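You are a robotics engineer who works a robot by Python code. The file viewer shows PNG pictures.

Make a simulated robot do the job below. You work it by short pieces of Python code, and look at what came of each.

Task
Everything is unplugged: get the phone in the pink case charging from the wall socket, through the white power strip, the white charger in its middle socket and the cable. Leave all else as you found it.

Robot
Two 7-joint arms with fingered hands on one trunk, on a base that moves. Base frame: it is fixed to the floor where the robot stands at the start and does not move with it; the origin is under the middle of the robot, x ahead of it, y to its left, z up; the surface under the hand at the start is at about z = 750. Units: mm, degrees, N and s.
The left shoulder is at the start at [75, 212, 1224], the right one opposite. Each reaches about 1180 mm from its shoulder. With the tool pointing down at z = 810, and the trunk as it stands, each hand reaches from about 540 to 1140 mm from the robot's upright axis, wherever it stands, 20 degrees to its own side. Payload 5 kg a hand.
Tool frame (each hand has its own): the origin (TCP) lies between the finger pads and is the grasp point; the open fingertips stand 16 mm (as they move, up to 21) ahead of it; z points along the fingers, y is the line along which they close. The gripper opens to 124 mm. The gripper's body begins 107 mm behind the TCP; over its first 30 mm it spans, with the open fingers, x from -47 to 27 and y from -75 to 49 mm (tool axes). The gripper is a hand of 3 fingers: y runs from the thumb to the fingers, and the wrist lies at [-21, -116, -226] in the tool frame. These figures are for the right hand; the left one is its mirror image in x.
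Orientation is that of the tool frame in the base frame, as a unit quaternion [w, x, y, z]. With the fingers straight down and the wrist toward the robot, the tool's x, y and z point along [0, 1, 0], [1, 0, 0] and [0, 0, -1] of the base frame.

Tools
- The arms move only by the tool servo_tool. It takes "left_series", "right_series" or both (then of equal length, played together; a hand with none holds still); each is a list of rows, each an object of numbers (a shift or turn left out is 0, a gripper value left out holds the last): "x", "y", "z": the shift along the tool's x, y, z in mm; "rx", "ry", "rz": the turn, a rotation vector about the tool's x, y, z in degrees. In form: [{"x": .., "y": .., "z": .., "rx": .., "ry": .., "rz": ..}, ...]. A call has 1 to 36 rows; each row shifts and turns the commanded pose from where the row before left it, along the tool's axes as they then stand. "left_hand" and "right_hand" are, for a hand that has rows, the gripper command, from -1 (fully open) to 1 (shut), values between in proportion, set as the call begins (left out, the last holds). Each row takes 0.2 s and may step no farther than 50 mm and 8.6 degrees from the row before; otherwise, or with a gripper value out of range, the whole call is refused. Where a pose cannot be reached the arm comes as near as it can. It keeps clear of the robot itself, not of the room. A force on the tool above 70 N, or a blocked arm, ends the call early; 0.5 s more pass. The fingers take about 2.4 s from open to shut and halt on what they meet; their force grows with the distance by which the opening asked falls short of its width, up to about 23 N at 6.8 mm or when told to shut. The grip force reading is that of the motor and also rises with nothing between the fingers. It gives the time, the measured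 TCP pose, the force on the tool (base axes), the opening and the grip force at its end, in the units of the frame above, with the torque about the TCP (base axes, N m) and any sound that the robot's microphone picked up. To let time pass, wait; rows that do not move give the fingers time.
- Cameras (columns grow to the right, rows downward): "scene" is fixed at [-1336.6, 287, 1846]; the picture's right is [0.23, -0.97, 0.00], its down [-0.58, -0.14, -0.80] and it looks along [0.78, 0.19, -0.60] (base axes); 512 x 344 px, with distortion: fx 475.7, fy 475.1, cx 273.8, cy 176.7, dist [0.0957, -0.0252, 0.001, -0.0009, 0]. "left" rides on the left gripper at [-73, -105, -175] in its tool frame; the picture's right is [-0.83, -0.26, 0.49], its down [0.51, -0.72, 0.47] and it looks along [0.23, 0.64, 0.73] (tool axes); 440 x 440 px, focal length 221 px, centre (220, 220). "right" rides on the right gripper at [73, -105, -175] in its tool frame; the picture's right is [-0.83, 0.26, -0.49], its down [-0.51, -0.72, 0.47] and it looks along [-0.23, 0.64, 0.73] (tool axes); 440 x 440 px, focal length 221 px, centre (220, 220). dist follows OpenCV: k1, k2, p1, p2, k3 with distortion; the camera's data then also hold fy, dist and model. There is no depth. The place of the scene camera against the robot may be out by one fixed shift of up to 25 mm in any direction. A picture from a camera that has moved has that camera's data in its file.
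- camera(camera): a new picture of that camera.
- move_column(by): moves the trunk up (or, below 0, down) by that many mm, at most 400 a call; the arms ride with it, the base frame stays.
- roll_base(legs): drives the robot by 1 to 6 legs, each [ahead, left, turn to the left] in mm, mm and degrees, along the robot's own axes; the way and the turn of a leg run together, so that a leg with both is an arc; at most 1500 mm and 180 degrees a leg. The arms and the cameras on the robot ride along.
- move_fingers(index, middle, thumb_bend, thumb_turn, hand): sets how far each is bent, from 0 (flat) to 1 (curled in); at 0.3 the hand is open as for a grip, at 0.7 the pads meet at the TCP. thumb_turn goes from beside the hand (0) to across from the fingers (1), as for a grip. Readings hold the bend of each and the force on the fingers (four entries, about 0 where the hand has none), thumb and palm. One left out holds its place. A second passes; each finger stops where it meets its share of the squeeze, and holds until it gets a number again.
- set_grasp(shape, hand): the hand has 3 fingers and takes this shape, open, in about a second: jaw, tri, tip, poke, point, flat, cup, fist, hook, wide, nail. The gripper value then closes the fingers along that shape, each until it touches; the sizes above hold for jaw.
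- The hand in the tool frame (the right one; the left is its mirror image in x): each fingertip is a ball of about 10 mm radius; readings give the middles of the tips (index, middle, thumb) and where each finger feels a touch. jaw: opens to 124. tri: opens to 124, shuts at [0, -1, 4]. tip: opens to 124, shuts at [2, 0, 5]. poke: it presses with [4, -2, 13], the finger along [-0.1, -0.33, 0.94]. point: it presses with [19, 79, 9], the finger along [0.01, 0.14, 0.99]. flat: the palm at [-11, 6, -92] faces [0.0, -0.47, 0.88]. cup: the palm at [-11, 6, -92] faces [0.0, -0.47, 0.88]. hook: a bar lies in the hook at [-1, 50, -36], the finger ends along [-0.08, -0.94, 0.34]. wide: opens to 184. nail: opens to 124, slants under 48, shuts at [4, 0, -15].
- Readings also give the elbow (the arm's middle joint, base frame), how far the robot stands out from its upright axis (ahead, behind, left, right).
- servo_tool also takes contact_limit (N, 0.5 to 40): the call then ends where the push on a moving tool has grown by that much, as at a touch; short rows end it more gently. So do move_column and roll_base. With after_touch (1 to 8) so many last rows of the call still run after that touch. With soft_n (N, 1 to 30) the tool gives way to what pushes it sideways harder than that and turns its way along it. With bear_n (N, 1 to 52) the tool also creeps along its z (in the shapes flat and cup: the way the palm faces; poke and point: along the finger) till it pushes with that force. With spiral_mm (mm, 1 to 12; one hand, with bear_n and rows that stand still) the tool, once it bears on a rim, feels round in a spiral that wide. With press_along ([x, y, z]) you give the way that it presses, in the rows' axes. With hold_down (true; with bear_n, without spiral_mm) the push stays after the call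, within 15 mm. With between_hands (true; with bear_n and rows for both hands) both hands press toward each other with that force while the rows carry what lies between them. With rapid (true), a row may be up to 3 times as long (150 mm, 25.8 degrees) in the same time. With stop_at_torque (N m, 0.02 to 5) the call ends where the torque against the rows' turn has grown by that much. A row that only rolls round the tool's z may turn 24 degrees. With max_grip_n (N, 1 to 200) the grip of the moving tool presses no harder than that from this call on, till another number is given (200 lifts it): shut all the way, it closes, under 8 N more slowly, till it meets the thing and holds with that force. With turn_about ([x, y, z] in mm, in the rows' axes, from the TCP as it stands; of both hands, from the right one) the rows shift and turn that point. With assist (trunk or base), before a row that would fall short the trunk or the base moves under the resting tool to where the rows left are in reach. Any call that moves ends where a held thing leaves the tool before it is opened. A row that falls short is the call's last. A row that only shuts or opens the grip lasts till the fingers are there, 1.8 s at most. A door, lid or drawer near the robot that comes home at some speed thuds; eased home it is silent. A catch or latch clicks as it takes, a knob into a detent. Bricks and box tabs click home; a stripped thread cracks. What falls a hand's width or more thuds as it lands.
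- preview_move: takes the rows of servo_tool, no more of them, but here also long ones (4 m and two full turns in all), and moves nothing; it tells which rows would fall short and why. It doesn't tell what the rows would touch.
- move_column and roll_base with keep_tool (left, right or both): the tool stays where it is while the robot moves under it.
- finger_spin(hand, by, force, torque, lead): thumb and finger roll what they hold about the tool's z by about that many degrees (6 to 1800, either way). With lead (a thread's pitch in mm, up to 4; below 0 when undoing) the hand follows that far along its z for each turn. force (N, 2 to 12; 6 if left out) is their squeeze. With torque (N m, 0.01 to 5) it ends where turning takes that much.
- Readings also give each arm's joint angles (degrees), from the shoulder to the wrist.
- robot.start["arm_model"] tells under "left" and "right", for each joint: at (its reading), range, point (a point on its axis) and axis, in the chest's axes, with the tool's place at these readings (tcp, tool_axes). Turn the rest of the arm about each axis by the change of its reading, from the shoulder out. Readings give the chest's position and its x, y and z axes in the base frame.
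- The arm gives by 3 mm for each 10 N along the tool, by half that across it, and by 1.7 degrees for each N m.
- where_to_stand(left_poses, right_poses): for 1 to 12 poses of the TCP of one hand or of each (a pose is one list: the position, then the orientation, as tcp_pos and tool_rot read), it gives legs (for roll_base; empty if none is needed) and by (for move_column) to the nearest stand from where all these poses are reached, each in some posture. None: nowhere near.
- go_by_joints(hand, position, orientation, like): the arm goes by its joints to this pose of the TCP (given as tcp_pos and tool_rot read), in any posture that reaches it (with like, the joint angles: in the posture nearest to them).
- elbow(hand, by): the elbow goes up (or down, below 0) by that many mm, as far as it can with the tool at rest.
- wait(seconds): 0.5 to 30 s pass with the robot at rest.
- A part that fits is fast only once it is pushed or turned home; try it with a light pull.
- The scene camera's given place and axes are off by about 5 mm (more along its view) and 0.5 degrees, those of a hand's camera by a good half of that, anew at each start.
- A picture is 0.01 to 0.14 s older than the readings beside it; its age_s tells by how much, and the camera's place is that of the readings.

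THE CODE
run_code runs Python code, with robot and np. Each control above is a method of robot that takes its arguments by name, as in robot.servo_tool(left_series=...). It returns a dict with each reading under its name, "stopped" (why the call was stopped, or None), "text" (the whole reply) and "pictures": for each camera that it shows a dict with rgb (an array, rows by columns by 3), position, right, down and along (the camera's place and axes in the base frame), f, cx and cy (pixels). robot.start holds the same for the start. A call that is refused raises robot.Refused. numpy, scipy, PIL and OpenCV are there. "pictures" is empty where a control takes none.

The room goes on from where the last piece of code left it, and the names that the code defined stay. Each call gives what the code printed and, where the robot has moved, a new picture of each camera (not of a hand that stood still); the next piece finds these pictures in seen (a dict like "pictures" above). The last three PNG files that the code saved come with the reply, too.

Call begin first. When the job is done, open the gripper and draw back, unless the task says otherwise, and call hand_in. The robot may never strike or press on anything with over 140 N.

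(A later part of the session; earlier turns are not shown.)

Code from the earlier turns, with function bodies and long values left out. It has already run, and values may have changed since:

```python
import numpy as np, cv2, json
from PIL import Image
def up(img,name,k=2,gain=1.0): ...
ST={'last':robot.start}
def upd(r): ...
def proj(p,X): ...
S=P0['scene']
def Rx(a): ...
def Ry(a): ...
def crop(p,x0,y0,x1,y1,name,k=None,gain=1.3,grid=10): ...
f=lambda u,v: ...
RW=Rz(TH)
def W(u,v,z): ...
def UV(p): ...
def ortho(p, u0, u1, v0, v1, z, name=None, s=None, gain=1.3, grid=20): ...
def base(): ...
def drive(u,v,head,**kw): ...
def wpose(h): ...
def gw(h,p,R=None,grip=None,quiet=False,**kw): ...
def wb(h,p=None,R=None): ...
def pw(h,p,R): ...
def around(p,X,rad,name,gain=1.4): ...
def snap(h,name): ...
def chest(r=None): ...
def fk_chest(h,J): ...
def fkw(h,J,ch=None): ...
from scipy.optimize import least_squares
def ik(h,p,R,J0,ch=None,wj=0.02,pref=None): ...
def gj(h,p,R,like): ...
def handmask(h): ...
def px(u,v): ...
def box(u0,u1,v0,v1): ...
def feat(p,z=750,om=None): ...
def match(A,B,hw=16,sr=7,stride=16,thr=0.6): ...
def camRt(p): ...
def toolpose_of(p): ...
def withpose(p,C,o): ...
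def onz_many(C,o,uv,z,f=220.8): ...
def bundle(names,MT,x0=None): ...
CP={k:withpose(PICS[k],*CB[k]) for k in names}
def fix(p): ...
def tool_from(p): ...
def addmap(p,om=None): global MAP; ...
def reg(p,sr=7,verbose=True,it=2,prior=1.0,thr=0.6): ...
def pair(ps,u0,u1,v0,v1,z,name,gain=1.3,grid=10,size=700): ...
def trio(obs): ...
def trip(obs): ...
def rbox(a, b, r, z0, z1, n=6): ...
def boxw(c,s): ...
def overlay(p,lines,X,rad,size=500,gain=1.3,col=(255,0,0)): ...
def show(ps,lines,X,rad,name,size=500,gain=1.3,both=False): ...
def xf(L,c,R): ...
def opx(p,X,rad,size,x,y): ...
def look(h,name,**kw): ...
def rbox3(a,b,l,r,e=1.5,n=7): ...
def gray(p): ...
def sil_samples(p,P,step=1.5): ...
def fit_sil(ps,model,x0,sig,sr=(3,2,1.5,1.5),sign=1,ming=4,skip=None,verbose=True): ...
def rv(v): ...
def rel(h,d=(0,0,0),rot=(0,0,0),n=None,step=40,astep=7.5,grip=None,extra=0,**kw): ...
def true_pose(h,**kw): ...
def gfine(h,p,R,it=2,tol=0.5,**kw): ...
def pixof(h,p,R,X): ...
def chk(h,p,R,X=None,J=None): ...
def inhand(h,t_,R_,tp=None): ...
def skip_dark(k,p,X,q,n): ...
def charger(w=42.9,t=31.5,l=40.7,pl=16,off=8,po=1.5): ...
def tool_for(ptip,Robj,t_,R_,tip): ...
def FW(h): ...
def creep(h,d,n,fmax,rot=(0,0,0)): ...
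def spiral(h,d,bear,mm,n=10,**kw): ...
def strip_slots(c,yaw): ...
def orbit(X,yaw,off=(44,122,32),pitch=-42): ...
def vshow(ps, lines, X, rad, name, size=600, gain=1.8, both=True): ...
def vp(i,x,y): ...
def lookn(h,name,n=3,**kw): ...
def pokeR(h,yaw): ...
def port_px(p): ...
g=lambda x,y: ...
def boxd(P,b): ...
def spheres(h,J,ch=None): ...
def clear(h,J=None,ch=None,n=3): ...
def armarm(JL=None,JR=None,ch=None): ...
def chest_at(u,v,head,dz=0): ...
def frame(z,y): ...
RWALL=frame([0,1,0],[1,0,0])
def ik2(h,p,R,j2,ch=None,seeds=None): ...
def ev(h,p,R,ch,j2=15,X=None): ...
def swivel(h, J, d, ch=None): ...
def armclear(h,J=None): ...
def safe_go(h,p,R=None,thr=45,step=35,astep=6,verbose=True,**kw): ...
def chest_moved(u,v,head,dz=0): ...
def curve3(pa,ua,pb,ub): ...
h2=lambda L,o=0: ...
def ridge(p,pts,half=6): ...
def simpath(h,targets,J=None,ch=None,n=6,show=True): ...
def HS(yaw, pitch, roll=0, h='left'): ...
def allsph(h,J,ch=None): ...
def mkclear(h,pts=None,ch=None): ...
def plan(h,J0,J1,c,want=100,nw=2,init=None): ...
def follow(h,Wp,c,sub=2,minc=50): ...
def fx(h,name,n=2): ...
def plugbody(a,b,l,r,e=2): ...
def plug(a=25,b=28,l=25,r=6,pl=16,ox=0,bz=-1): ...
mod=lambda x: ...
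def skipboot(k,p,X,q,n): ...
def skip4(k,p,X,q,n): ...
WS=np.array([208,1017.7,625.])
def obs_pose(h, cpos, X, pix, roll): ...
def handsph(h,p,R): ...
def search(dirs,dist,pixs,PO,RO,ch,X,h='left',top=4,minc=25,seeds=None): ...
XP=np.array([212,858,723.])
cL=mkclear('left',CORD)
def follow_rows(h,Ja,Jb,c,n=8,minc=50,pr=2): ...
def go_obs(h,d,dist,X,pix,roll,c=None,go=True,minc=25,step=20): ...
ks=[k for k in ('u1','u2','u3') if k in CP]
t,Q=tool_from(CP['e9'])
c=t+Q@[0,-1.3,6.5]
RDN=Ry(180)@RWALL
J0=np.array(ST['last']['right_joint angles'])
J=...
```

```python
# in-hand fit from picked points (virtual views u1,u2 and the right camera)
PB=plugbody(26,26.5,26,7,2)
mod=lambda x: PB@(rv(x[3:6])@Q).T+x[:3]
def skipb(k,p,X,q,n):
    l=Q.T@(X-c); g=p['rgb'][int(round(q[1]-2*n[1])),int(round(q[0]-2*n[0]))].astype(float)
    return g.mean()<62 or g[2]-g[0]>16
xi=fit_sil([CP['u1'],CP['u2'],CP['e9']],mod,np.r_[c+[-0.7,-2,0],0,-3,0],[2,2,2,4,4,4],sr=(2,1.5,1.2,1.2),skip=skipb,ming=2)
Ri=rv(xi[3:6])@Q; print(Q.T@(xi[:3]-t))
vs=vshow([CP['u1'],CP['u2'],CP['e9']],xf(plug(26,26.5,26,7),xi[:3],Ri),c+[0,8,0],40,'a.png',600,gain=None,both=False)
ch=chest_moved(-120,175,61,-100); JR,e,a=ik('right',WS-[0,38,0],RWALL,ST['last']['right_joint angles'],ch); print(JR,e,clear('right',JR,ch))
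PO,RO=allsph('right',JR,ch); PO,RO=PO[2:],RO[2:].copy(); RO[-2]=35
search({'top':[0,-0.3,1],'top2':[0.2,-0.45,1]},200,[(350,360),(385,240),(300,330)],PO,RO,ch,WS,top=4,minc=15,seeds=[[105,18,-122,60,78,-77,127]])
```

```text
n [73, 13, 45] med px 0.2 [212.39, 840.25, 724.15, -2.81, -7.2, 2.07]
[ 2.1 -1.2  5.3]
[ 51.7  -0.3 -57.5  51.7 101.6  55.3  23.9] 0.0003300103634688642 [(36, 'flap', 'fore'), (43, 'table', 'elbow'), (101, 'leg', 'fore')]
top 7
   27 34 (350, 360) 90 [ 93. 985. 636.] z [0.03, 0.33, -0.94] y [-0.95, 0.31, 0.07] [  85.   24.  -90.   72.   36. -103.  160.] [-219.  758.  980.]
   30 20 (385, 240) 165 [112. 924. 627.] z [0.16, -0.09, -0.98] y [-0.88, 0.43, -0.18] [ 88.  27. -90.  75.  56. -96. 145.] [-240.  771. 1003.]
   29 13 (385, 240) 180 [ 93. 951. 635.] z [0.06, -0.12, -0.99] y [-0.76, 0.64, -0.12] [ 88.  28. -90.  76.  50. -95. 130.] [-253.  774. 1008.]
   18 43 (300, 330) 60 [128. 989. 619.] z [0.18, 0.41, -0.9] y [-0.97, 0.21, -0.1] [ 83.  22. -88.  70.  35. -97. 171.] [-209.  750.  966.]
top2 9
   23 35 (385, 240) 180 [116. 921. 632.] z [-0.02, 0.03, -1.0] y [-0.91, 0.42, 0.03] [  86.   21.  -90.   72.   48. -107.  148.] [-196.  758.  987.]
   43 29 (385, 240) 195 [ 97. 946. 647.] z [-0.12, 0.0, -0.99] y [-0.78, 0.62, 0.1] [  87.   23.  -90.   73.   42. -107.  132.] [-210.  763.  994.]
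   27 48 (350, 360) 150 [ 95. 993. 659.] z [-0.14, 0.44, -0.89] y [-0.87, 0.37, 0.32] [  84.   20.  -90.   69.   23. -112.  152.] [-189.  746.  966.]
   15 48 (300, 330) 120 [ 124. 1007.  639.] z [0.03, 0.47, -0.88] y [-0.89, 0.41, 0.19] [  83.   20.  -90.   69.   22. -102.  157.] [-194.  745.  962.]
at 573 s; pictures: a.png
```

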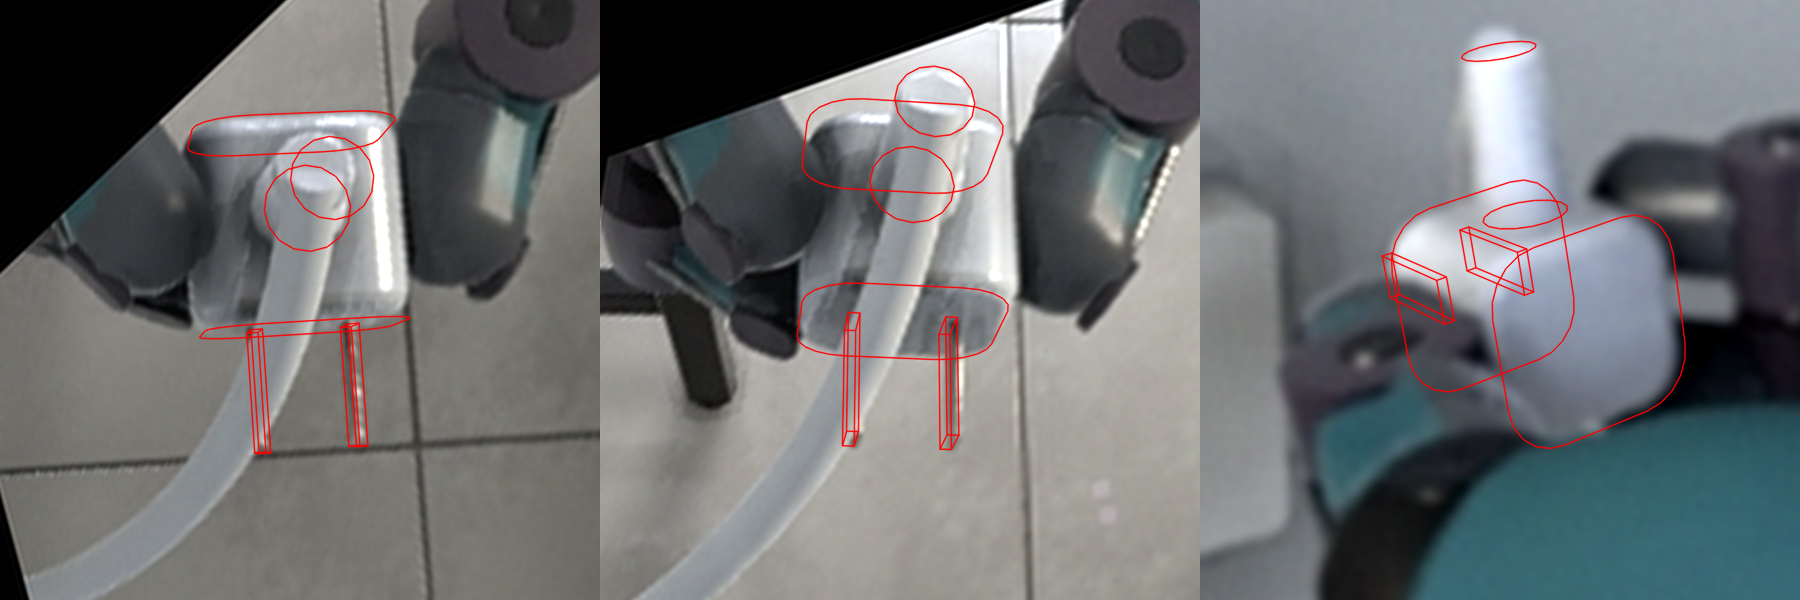

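```python
pO,RO_=obs_pose('left',WS+np.array([0.1,-0.35,1])/1.064*200,WS,(385,240),180); print(pO,RO_.round(2).tolist())
J=simpath('left',[([90,860,900],RO_)]); 
safe_go('left',[90,860,900],RO_,step=25)
safe_go('right',[195,790,723],RWALL,step=15)
ch=chest_moved(-125,172,61); JL,e,a=ik('left',[90,860,900],RO_,ST['last']['left_joint angles'],ch); print(JL,e,clear('left',JL,ch),clear('right',None,ch),armarm(JL,None,ch))
```

```text
[107.3 930.1 635.2] [[-0.49, -0.87, 0.04], [-0.87, 0.49, -0.06], [0.04, -0.06, -1.0]]
[ 90 860 900] [ 116.   24. -118.   71.   80.  -92.  136.] err 0.0 elb [-206.  639. 1301.] worst (67, 'lwall', 'hand')
left uvz [ 90.7 857.7 898.2] F [ 0.1 -0.3  0. ] M [0.0, 0.0, 0.05] w 0.0 g 0.0 stop: None
    err [ 0.7 -2.3 -1.8] [0.4 0.4 0. ] J [117.2, 23.4, -120.3, 71.1, 81.3, -90.7, 137.1] elbow [-198.2  637.3 1307.5]
    clear [(142, 'lwall', 'cam'), (217, 'bottle', 'fore'), (282, 'cab', 'hand')] worst arm 92 arm-arm (202, 'hand', 'cam')
right uvz [196.7 788.4 723. ] F [-0.7  1.1 -0.5] M [-0.02, 0.05, 0.01] w 16.1 g 23.0 stop: None
    err [ 1.7 -1.6 -0. ] [-0.2 -0.4  0.4] J [48.3, 1.5, -56.6, 57.2, 100.8, 55.9, 21.2] elbow [191.8 164.3 868.6]
    clear [(29, 'flap', 'hand'), (87, 'table', 'elbow'), (122, 'leg', 'hand')] worst arm 78 arm-arm (249, 'hand', 'cam')
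[ 119.8   26.1 -119.6   95.7   83.1  -95.   157.8] 0.002795065936222293 [(137, 'lwall', 'cam'), (165, 'bottle', 'fore'), (282, 'cab', 'hand')] [(61, 'flap', 'fore'), (91, 'table', 'elbow'), (139, 'leg', 'fore')] (161, 'hand', 'cam')
at 583 s; pictures: scene, right, left
```

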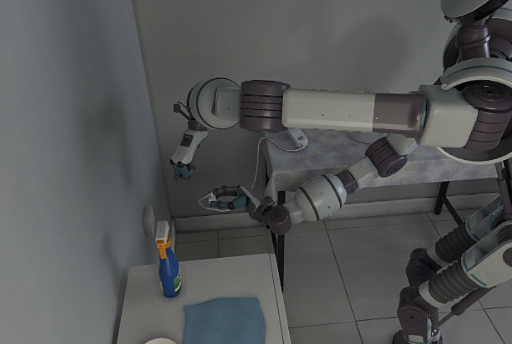

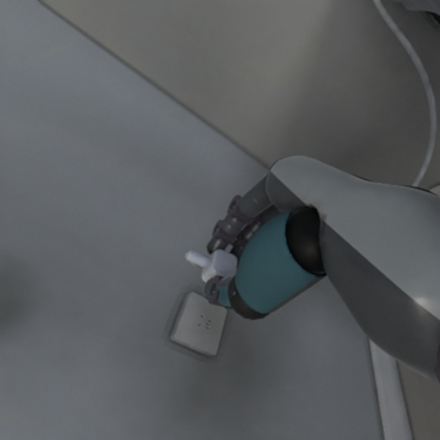

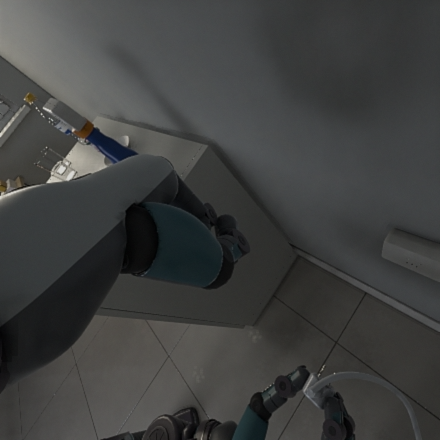

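```python
r=upd(robot.elbow(hand='right',by=-22)); wb('right')
r=drive(-125,165,61,keep_tool='left'); wb('left'); wb('right'); print(clear('left'),clear('right'),armarm())
ch=chest_moved(-125,165,61,-98); print(clear('left',None,ch),clear('right',None,ch))
```

```text
right uvz [197.5 789.  721.2] F [-0.1 -0.1  0. ] M [-0.03, -0.01, 0.0] w 16.1 g 23.0 stop: None J [42.4, -3.6, -41.4, 57.2, 86.2, 47.2, 20.5] elbow [137.6 149.7 850.3]
base [-125.3  167.8] 61.00000000000001 None [862.0, 260.0, 483.0, 285.0]
left uvz [ 89.3 855.7 897.8] F [-0.  -0.3  0.7] M [0.01, -0.0, 0.0] w 0.0 g 0.0 stop: None J [119.4, 25.6, -119.5, 94.7, 82.9, -95.4, 157.4] elbow [-222.3  793.8 1326.8]
right uvz [191.8 943.6 721.8] F [-0.5 -0.9 -0.4] M [0.02, 0.02, 0.02] w 17.0 g 22.8 stop: None J [42.4, -3.7, -41.5, 56.9, 86.2, 47.4, 20.7] elbow [130.  304.2 850. ]
[(143, 'lwall', 'cam'), (166, 'bottle', 'fore'), (281, 'cab', 'hand')] [(85, 'flap', 'fore'), (124, 'table', 'elbow'), (163, 'leg', 'fore')] (162, 'hand', 'cam')
[(88, 'bottle', 'fore'), (145, 'lwall', 'cam'), (231, 'cab', 'hand')] [(83, 'flap', 'fore'), (96, 'table', 'elbow'), (148, 'leg', 'fore')]
at 588 s; pictures: scene, right
```

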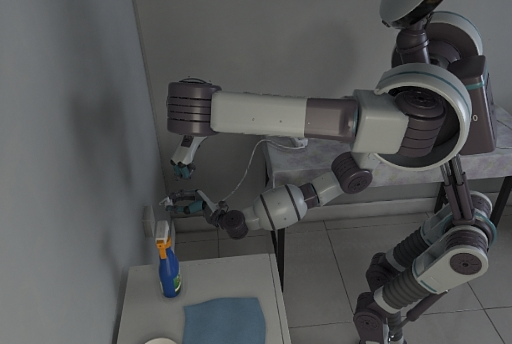

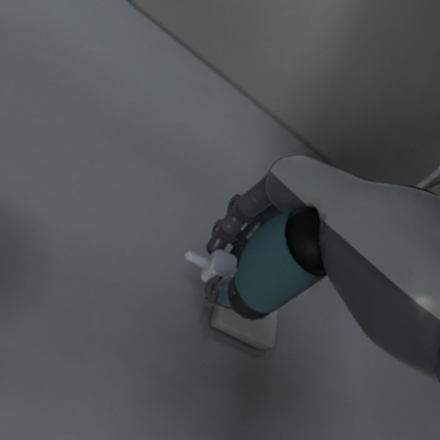

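```python
r=upd(robot.move_column(by=-98,contact_limit=8)); wb('left'); wb('right'); print(clear('left'),clear('right'),armarm())
fx('left','w1',3); fx('right','w1r',3); t,Q=tool_from(CP['w1r'])
vs=vshow([CP['w1'],CP['w1r']],[],t+[0,25,0],80,'a.png',800,gain=1.8,both=False)
```

```text
left uvz [ 90.5 855.6 799.3] F [ 0.4 -1.2  0.1] M [0.03, 0.01, 0.01] w 0.0 g 0.0 stop: None J [108.0, 31.9, -91.8, 98.9, 65.7, -115.2, 154.6] elbow [-266.   808.1 1093.2]
right uvz [191.1 942.4 623.6] F [ 0.7  0.1 -0.1] M [-0.02, 0.02, 0.02] w 17.0 g 22.6 stop: None J [40.9, -14.6, -18.0, 62.0, 57.8, 33.5, 24.8] elbow [ 35.8 295.6 740.1]
[(-14, 'bottle', 'elbow'), (144, 'lwall', 'cam'), (201, 'cab', 'fore')] [(115, 'flap', 'fore'), (169, 'cab', 'fore'), (172, 'lwall', 'hand')] (162, 'hand', 'cam')
at 595 s; pictures: scene, right, left, a.png
```

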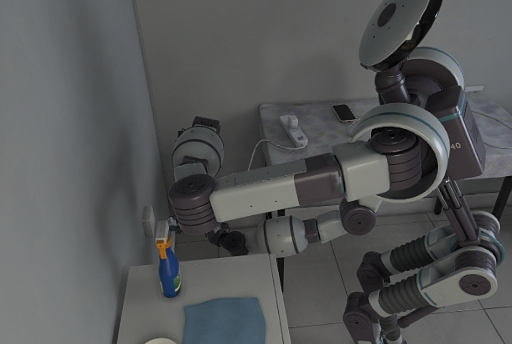

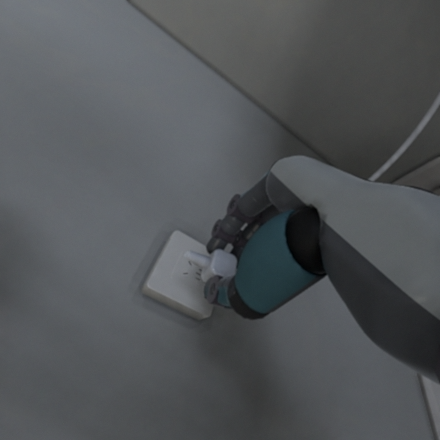

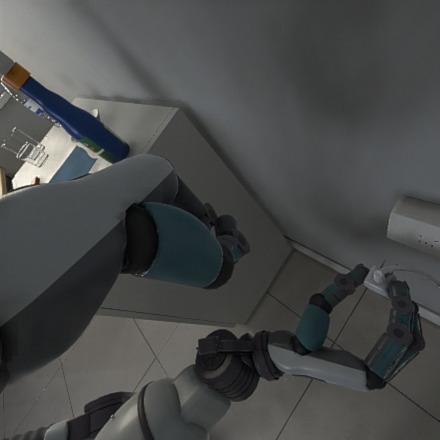

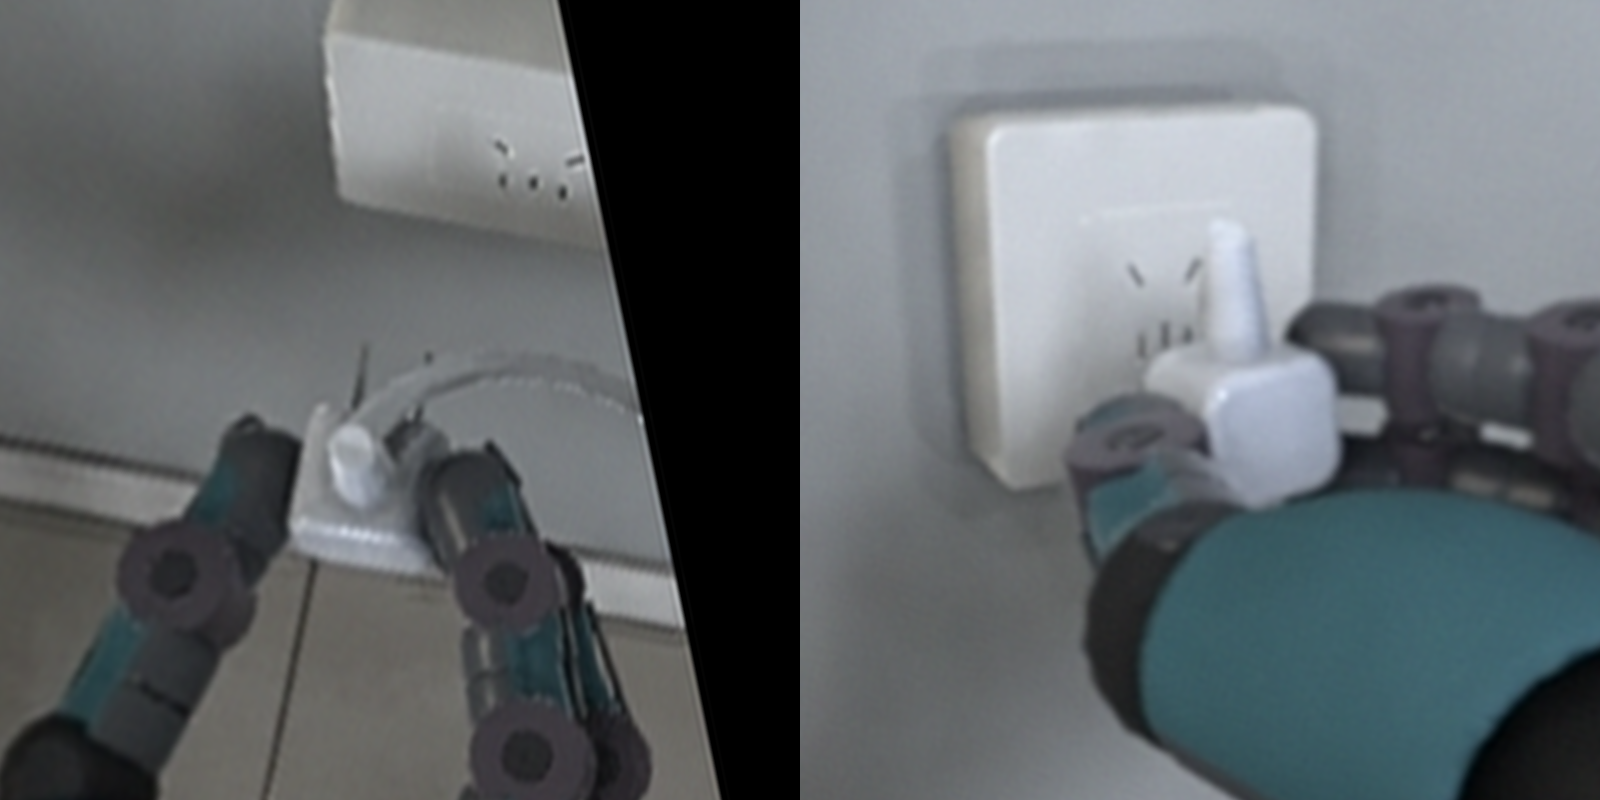

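```python
J=np.array(ST['last']['left_joint angles'])
for d in (50,100,180): K=swivel('left',J,d); print(d,K.round(),fkw('left',K)[2][3],clear('left',K,n=1))
r=upd(robot.elbow(hand='left',by=170)); wb('left'); print(clear('left'))
s=robot.camera(camera='scene')['pictures']['scene']
up(np.hstack([S['rgb'][200:340,130:290],s['rgb'][200:340,130:290]]),'a.png',4,1.4)
```

```text
50 [ 116.   31. -102.   99.   72. -109.  157.] [-254.   816.9 1141.1] [(9, 'bottle', 'elbow')]
100 [ 123.   29. -112.   99.   79. -101.  159.] [-238.   818.2 1191.1] [(47, 'bottle', 'fore')]
180 [ 134.   23. -128.   99.   89.  -89.  161.] [-198.1  806.3 1271. ] [(119, 'bottle', 'fore')]
left uvz [ 90.7 855.3 801.2] F [-0.7  0.1 -0.6] M [0.02, -0.02, -0.01] w 0.0 g 0.1 stop: None J [131.5, 25.0, -124.2, 98.7, 85.9, -92.1, 160.5] elbow [-209.9  813.9 1253.8]
[(103, 'bottle', 'fore'), (143, 'lwall', 'cam'), (231, 'cab', 'hand')]
at 597 s; pictures: scene, a.png
```

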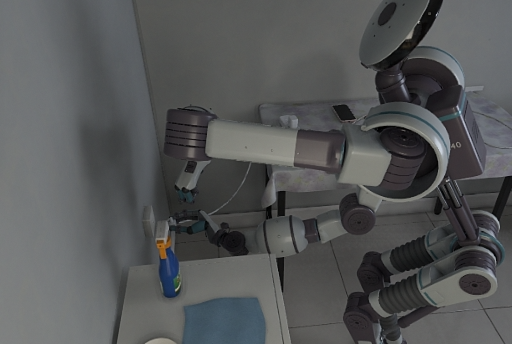

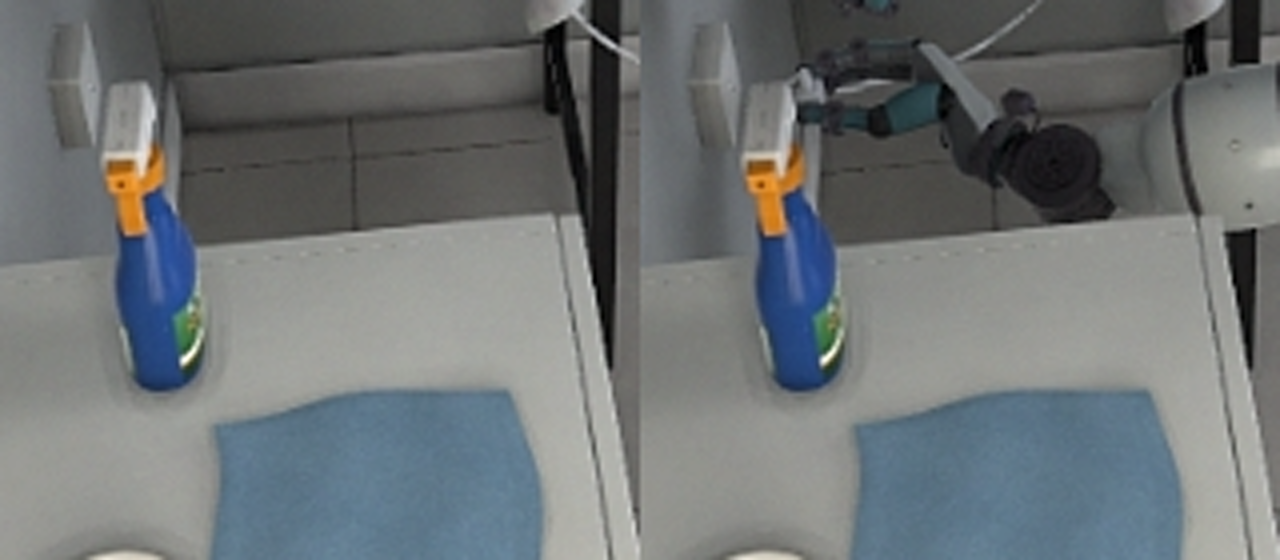

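```python
p0=np.array([195,935,630.])
seq=[(p0,Ry(65)@RWALL),(p0,Rx(25)@Ry(65)@RWALL),(p0,Rx(25)@RWALL),(p0,RWALL)]
J=None
for pr in seq: J=simpath('right',[pr],J); print(armarm(None,J))
ok=safe_go('right',*seq[0],astep=4)
fx('left','w2',2); fx('right','w2r',2)
if ok: ok=safe_go('right',*seq[1],astep=4)
fx('left','w3',2); fx('right','w3r',2)
vs=vshow([CP[k] for k in ('w2','w2r','w3','w3r')],[],p0+[15,15,0],90,'a.png',450,gain=1.8,both=False)
```

```text
[195. 935. 630.] [ 39. -12. -17.  82. 162.  37. -20.] err 0.0 elb [ 46. 274. 734.] worst (70, 'flap', 'fore')
(128, 'hand', 'fore')
[195. 935. 630.] [ 37. -16.  -9.  70. 158.  -2. -16.] err 0.0 elb [ 24. 275. 738.] worst (69, 'flap', 'fore')
(227, 'hand', 'fore')
[195. 935. 630.] [  67.  -21.   33.    3.  162.  -77. -101.] err 20.2 elb [107. 463. 842.] worst (74, 'flap', 'fore')
(231, 'hand', 'fore')
[195. 935. 630.] [  68.  -22.   39.    3.  163.  -66. -118.] err 62.5 elb [104. 471. 849.] worst (84, 'flap', 'fore')
(215, 'hand', 'fore')
right uvz [195.  933.7 629.7] F [ 0.4  0.5 -1.3] M [0.01, -0.01, 0.01] w 15.6 g 15.9 stop: None
    err [-0.  -1.3 -0.3] [-0.2  0.3  0.1] J [41.1, -6.1, -24.6, 82.9, 161.1, 40.2, -8.6] elbow [ 99.6 267.7 728.8]
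    clear [(63, 'flap', 'fore'), (121, 'table', 'fore'), (138, 'leg', 'fore')] worst arm 63 arm-arm (126, 'hand', 'fore')
right uvz [196.4 936.  631.4] F [ 0.1 -0.  -0.4] M [0.0, -0.02, 0.01] w 15.3 g 16.3 stop: None
    err [1.4 1.  1.4] [ 0.2 -0.1  0.2] J [37.3, -16.3, -8.0, 70.3, 125.0, -2.1, 16.6] elbow [ 20.5 277.5 736.2]
    clear [(70, 'flap', 'fore'), (139, 'table', 'fore'), (152, 'leg', 'fore')] worst arm 61 arm-arm (227, 'hand', 'fore')
at 613 s; pictures: scene, right, a.png
```

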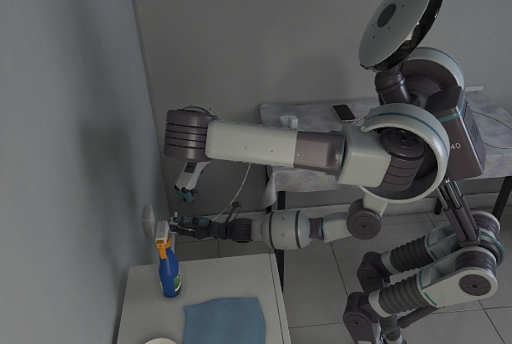

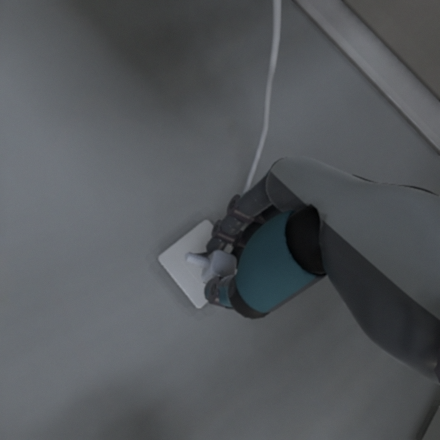

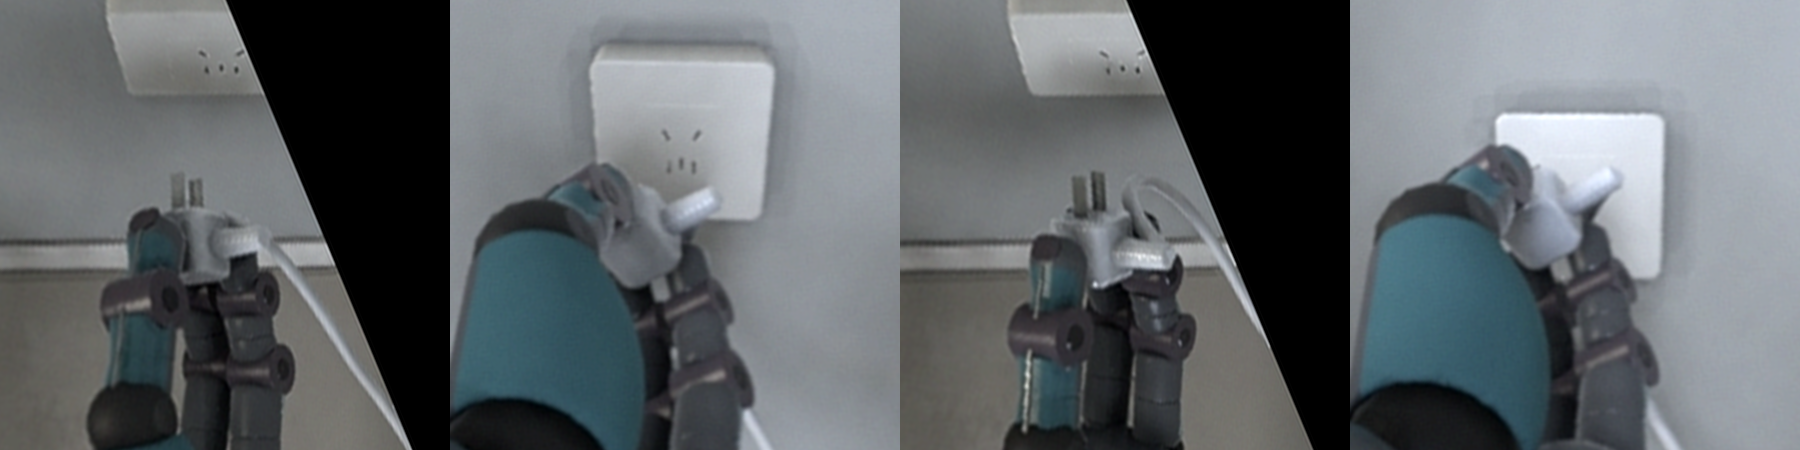

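```python
seq=[(p0,Rx(10)@Ry(60)@RWALL),(p0,Rx(10)@Ry(30)@RWALL),(p0,Rx(5)@RWALL),(np.array([205,945,625.]),RWALL)]
for i,pr in enumerate(seq):
    ok=safe_go('right',*pr,astep=3)
    if not ok: break
    if i>0: fx('left','w%d'%(i+3),2)
vs=vshow([CP[k] for k in ('w4','w5','w6')],[],p0+[15,15,0],70,'a.png',600,gain=1.8,both=False)
```

```text
right uvz [193.4 936.8 629.3] F [ 0.6 -0.6  0.4] M [-0.04, -0.02, 0.0] w 15.0 g 16.1 stop: None
    err [-1.6  1.8 -0.7] [-0.1 -0.1 -0.1] J [43.0, -0.3, -33.7, 78.2, 140.7, 30.4, 18.3] elbow [142.5 258.4 727.6]
    clear [(59, 'flap', 'fore'), (86, 'table', 'elbow'), (126, 'leg', 'fore')] worst arm 59 arm-arm (173, 'hand', 'cam')
right uvz [194.  933.1 630.1] F [ 0.2 -0.7  0.3] M [-0.03, -0.02, -0.01] w 15.0 g 16.2 stop: None
    err [-1.  -1.9  0.1] [ 0.2 -0.2  0.2] J [45.4, -0.9, -39.8, 69.3, 101.9, 39.9, 33.4] elbow [142.6 278.5 728.7]
    clear [(75, 'flap', 'fore'), (85, 'table', 'elbow'), (143, 'leg', 'fore')] worst arm 62 arm-arm (163, 'hand', 'cam')
right uvz [196.5 934.2 629.1] F [-0.6 -0.2 -1.3] M [0.02, 0.0, 0.05] w 15.0 g 15.6 stop: None
    err [ 1.5 -0.8 -0.9] [0.  0.1 0. ] J [49.3, -1.0, -45.4, 60.1, 84.8, 52.0, 26.7] elbow [154.5 303.  740.7]
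    clear [(72, 'flap', 'fore'), (74, 'table', 'elbow'), (135, 'leg', 'fore')] worst arm 72 arm-arm (175, 'hand', 'cam')
right uvz [206.1 945.2 625.6] F [ 0.2 -0.5 -1. ] M [0.03, -0.01, -0.01] w 14.9 g 23.2 stop: None
    err [1.1 0.2 0.6] [-0.1 -0.  -0.1] J [49.1, -1.4, -42.6, 61.7, 89.1, 48.2, 18.3] elbow [151.  305.3 741.1]
    clear [(67, 'flap', 'fore'), (76, 'table', 'elbow'), (131, 'leg', 'fore')] worst arm 68 arm-arm (159, 'hand', 'cam')
at 633 s; pictures: scene, right, a.png
```

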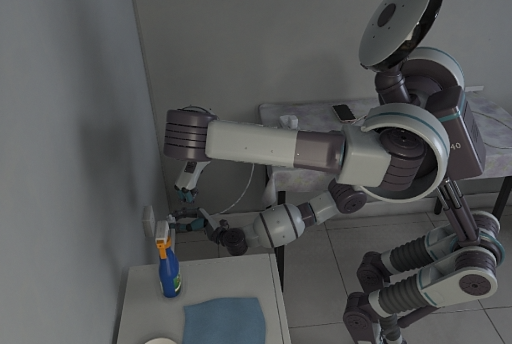

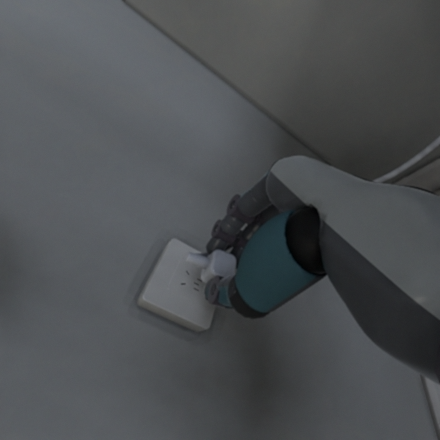

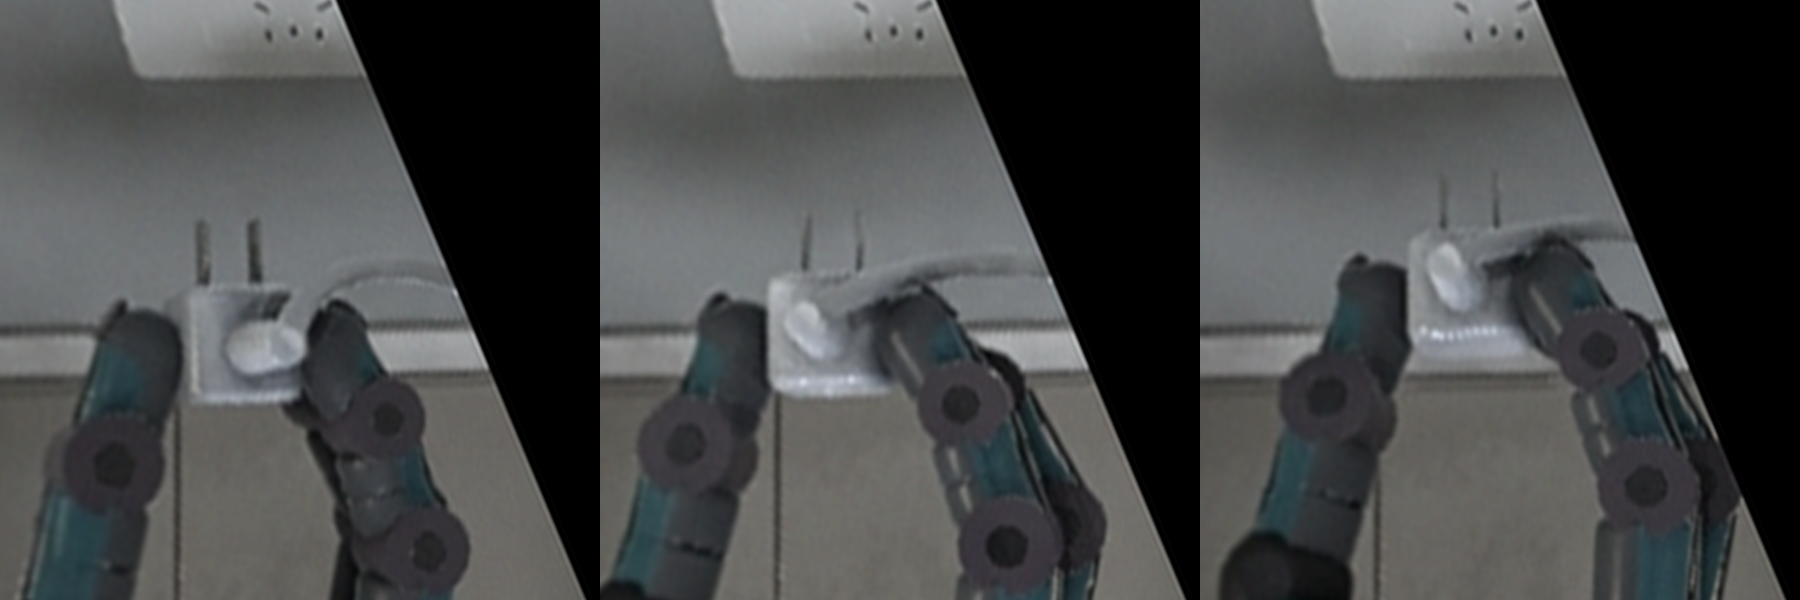

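```python
r=upd(robot.wait(seconds=0.5)); print(r['right_width'],r['right_fingertips'],r.get('right_touch'),r['right_finger forces'],r['right_bend'])
cL=mkclear('left')
for dist in (260,215):
    p,R=obs_pose('left',WS+np.array([0.05,-0.33,1])/1.054*dist,WS-[0,10,0],(365,270),172)
    J=simpath('left',[(p,R)]); print(cL(J).round(),pixof('left',p,R,WS),pixof('left',p,R,WS-[0,55,0]))
```

```text
14.3 [[13.4, 18.4, 6.7], [-12.8, 16.6, 6.0], [-0.3, -21.8, 3.5]] [[10.8, 11.1, 6.6], [-7.6, 11.8, 5.4], [-0.3, -14.7, 4.1]] [12.9, 11.3, 0.0, 0.0, 23.2, 0.1] [0.64, 0.65, 0.65, 1.0]
[102.6 944.9 691.6] [ 123.   22. -129.   84.   74.  -81.  149.] err 0.0 elb [-184.  810. 1185.] worst (50, 'bottle', 'fore')
[302. 242. 335. 207.  50.  44. 595. 662.  42. 503.] (array([368., 261., 260.]), array([220.3, 936.3, 871.7])) (array([348., 314., 248.]), array([220.3, 936.3, 871.7]))
[100.9 956.5 648.5] [ 120.   20. -129.   79.   73.  -78.  148.] err 0.0 elb [-173.  807. 1154.] worst (31, 'bottle', 'elbow')
[297. 232. 325. 200.  31.  32. 597. 619.  24. 499.] (array([369., 259., 215.]), array([218.2, 950.4, 829. ])) (array([344., 324., 205.]), array([218.2, 950.4, 829. ]))
at 633 s; pictures: scene
```

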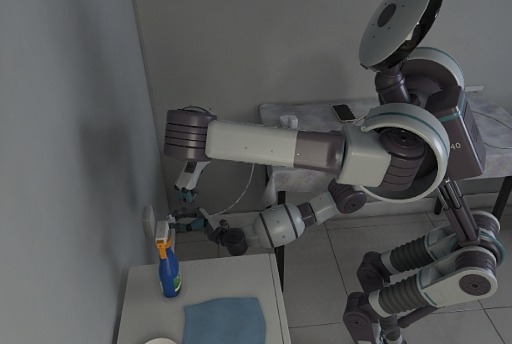

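```python
r=upd(robot.elbow(hand='left',by=50)); wb('left')
pO,RO_=obs_pose('left',WS+np.array([0.05,-0.36,1])/1.064*235,WS-[0,10,0],(365,270),172)
safe_go('left',[100,900,740],RO_,step=15,thr=40)
fx('left','x0',3)
safe_go('left',pO,RO_,step=12,thr=35)
fx('left','x1',4); fx('right','x1r',4); t,Q=tool_from(CP['x1r'])
vs=vshow([CP['x1'],CP['x1r']],[],[208,985,630],55,'a.png',900,gain=1.9,both=False)
```

```text
left uvz [ 89.5 856.4 800.2] F [-0.4  0.6  0.1] M [-0.04, -0.03, -0.03] w 0.0 g 0.1 stop: None J [138.3, 20.6, -133.2, 99.0, 92.2, -84.6, 160.6] elbow [-183.3  796.2 1293.7]
left uvz [100.4 898.7 741.7] F [ 0.7  0.1 -0.9] M [0.04, -0.01, 0.01] w 0.0 g 0.0 stop: None
    err [ 0.4 -1.3  1.7] [-0.2  0.2  0.1] J [126.7, 24.3, -126.0, 94.8, 72.8, -86.7, 153.8] elbow [-205.3  813.2 1209.4]
    clear [(65, 'bottle', 'fore'), (114, 'lwall', 'hand'), (220, 'cab', 'hand')] worst arm 66 arm-arm (120, 'hand', 'cam')
halt: clearance 34 [(33, 'bottle', 'fore'), (94, 'lwall', 'hand'), (216, 'cab', 'hand')] at row 3 of 8
left uvz [100.7 920.6 711.2] F [-0.   0.4  0.5] M [0.01, -0.04, -0.01] w 0.0 g 0.1 stop: None J [121.6, 25.2, -122.6, 90.3, 68.7, -87.1, 150.9] elbow [-209.8  816.1 1177.3]
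at 641 s; pictures: scene, left, a.png
```

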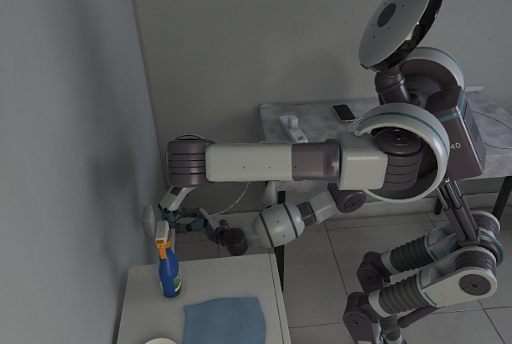

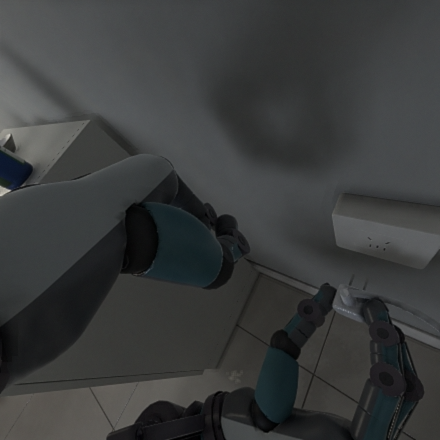

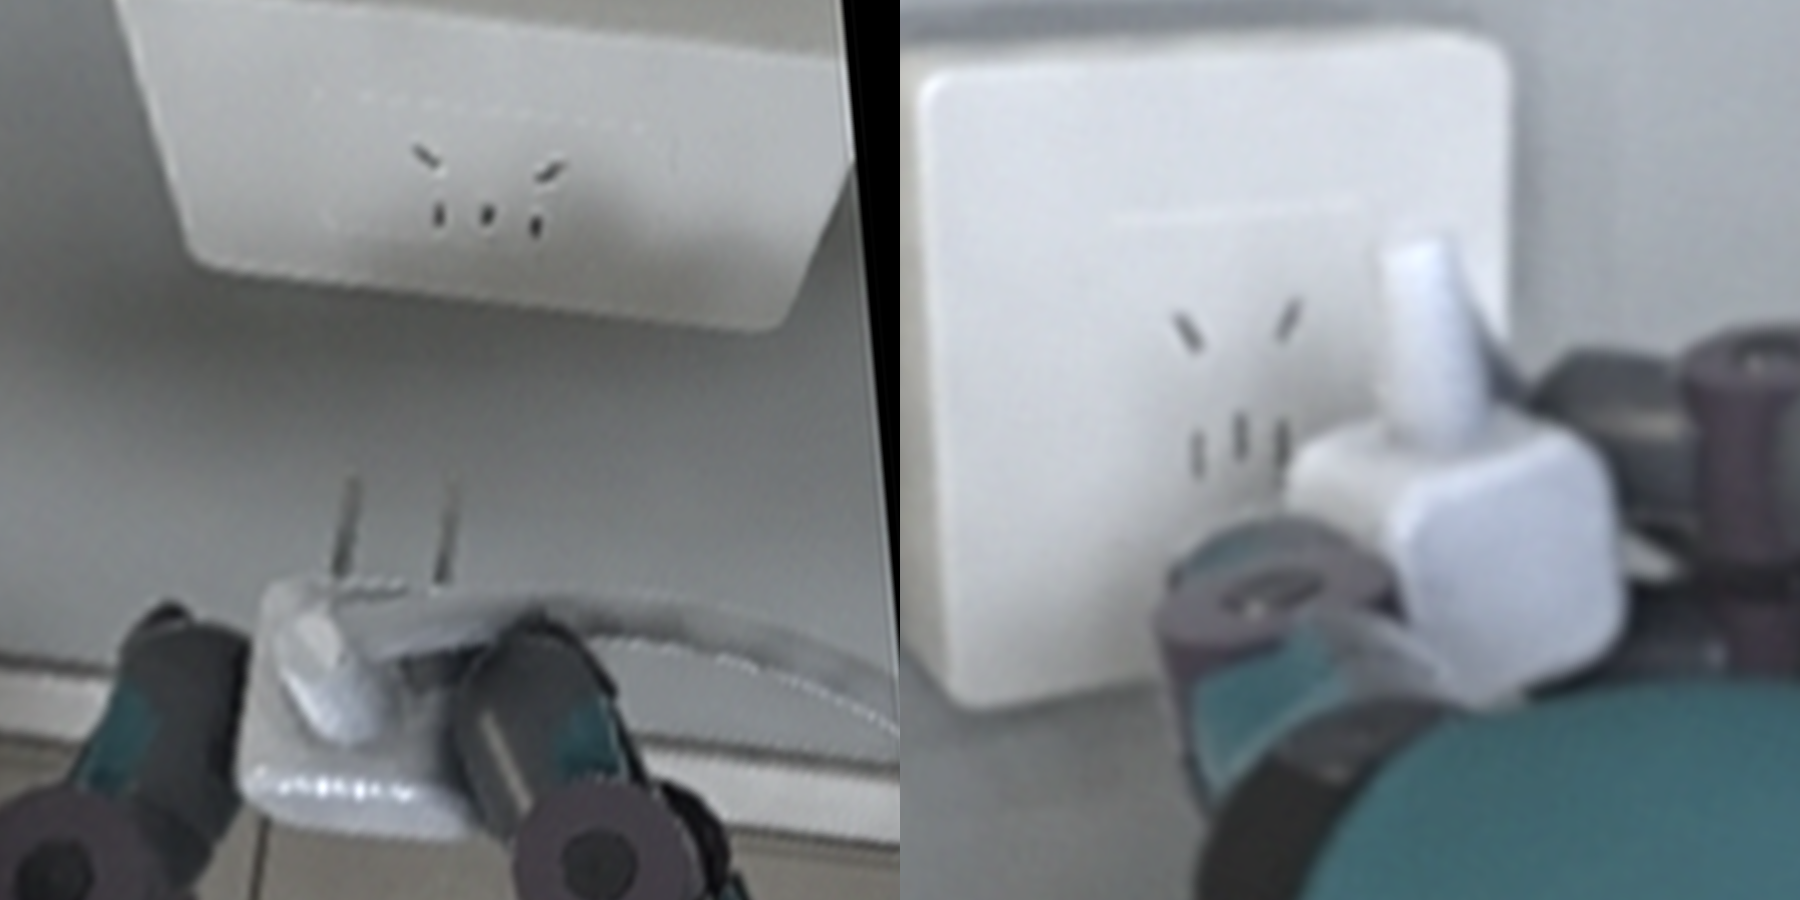

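```python
for nm,a,b in (('L',(439,215),(1199,455)),('M',(488,215),(1241,436)),('R',(536,226),(1282,444)),('sL',(427,157),(1188,333)),('sR',(551,172),(1289,319)),('boot',(317,633),(1417,252)),('cornerBL',(200,262),(972,705))):
    print(nm,trip([vp(0,*a),vp(1,*b)]))
def wortho(p,v,u0,u1,z0,z1,s=10,gain=None):
    us=u0+(np.arange(int((u1-u0)*s))+.5)/s; zs=z1-(np.arange(int((z1-z0)*s))+.5)/s; Uu,Zz=np.meshgrid(us,zs)
    m=proj(p,np.stack([Uu,np.full_like(Uu,v),Zz],-1)@RW.T).astype(np.float32); im=cv2.remap(p['rgb'].astype(np.float32),m[...,0],m[...,1],cv2.INTER_LANCZOS4)
    lo,hi=np.percentile(im,[0.5,99.5]); im=np.clip((im-lo)/(hi-lo)*255,0,255).astype(np.uint8)
    for u in range(int(np.ceil(u0/10))*10,int(u1),10):
        for z in range(int(np.ceil(z0/10))*10,int(z1),10): cv2.circle(im,(int((u-u0)*s),int((z1-z)*s)),1,(255,0,0),-1)
        cv2.putText(im,str(u),(int((u-u0)*s)-12,12),0,0.4,(255,0,0),1)
    for z in range(int(np.ceil(z0/10))*10,int(z1),10): cv2.putText(im,str(z),(0,int((z1-z)*s)+4),0,0.4,(255,0,0),1)
    return im
Image.fromarray(np.hstack([wortho(CP[k],1015,160,260,585,685,4.5) for k in ('x1','x1r','w2r','w1r')])).save('a.png')
```

```text
L (array([ 202.1, 1019.2,  621.2]), [0.1, 0.1])
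M (array([ 208.5, 1019.3,  623. ]), [0.1, 0.1])
R (array([ 214.8, 1019.4,  621. ]), [0.1, 0.1])
sL (array([ 200.8, 1019.4,  638.4]), [0.3, 0.3])
sR (array([ 216. , 1019.4,  638.7]), [0.1, 0.1])
boot (array([198.8, 953.5, 660.9]), [0.9, 0.9])
cornerBL (array([ 167.9, 1019.6,  591.1]), [1.0, 1.0])
at 641 s; pictures: a.png
```

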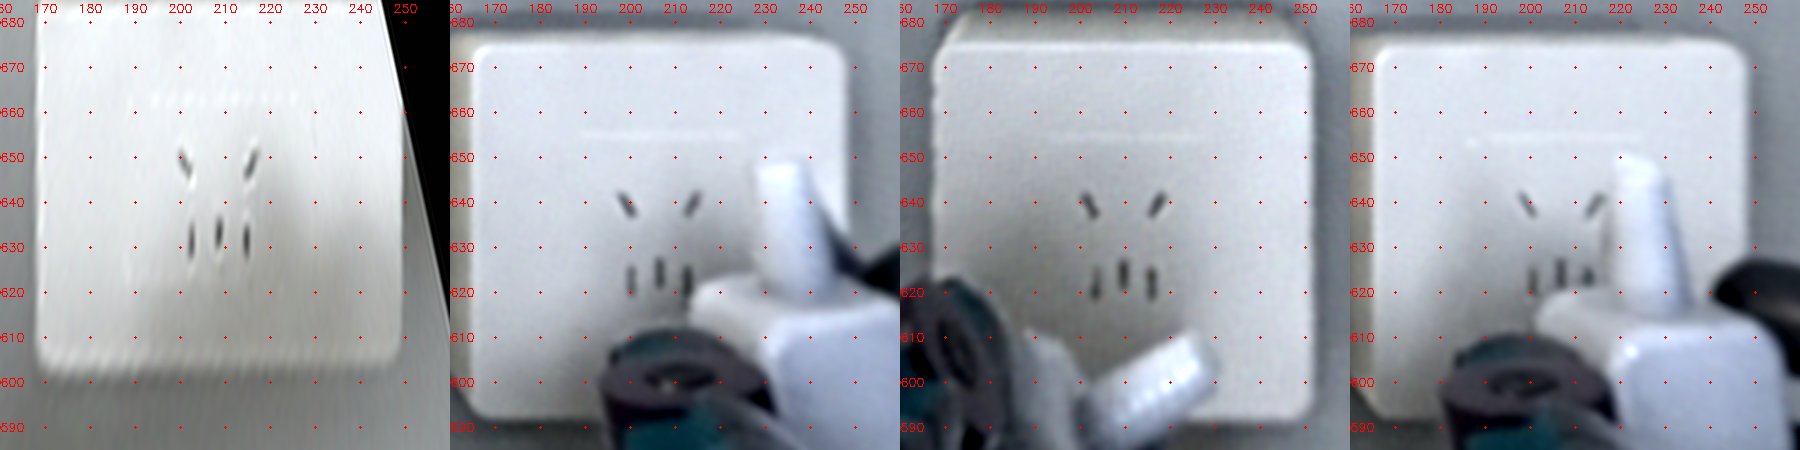

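```python
WS=np.array([208.45,1019.3,621.1])
VS=ST['vs']
def fit_pts(x0,Rb,pts,lines,sig,extra=None):
    # pts: (view, px, model point, sigma px); lines: (view, px, A, B, sigma px)
    def res(x):
        R=rv(x[3:6])@Rb; T=lambda P:W(*(x[:3]+R@np.array(P,float))); rr=[]
        for v,q,P,s in pts: rr+=list((proj(v,T(P))-q)/s)
        for v,q,A,B,s in lines:
            a,b=proj(v,T(A)),proj(v,T(B)); d=(b-a)/np.linalg.norm(b-a); rr.append(((q[0]-a[0])*d[1]-(q[1]-a[1])*d[0])/s)
        return np.r_[rr,(x-x0)/sig]
    s=least_squares(res,np.array(x0,float),loss='soft_l1'); print(np.round(s.x,2).tolist(),'res',np.round(s.fun[:-6],1).tolist(),'sd',np.round(np.sqrt(np.diag(np.linalg.inv(s.jac.T@s.jac))),2).tolist()); return s.x
c=t+Q@[0,-1.3,6]
pts=[(VS[0],(354,476),(1.5,-6.35,29),5),(VS[0],(455,483),(1.5,6.35,29),5),(VS[0],(317,633),(34,0,-1),6),(VS[1],(1417,252),(34,0,-1),6),(VS[1],(1434,432),(13,0,-1),8),(VS[1],(1508,565),(0,0,-13),10)]
lines=[(VS[0],(341,574),(0,-6.35,13),(0,-6.35,29),3),(VS[0],(441,580),(0,6.35,13),(0,6.35,29),3)]
x=fit_pts(np.r_[c,0,0,0],Q,pts,lines,np.array([3,3,3,10,10,10]))
Ri=rv(x[3:6])@Q; ci=x[:3]
vs=vshow([CP['x1'],CP['x1r'],CP['x0']],xf(plug(26,27,26,7),ci,Ri),ci+[0,5,6],36,'a.png',600,gain=None)
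```

```text
[205.96, 951.97, 628.02, -4.31, 21.33, 8.34] res [-1.1, 0.0, -1.9, 0.7, 31.7, 3.9, -125.6, -1.2, -103.0, 0.1, -85.7, 0.9, 1.3, 0.7] sd [1.35, 1.03, 1.15, 4.85, 7.93, 3.83]
at 641 s; pictures: a.png
```

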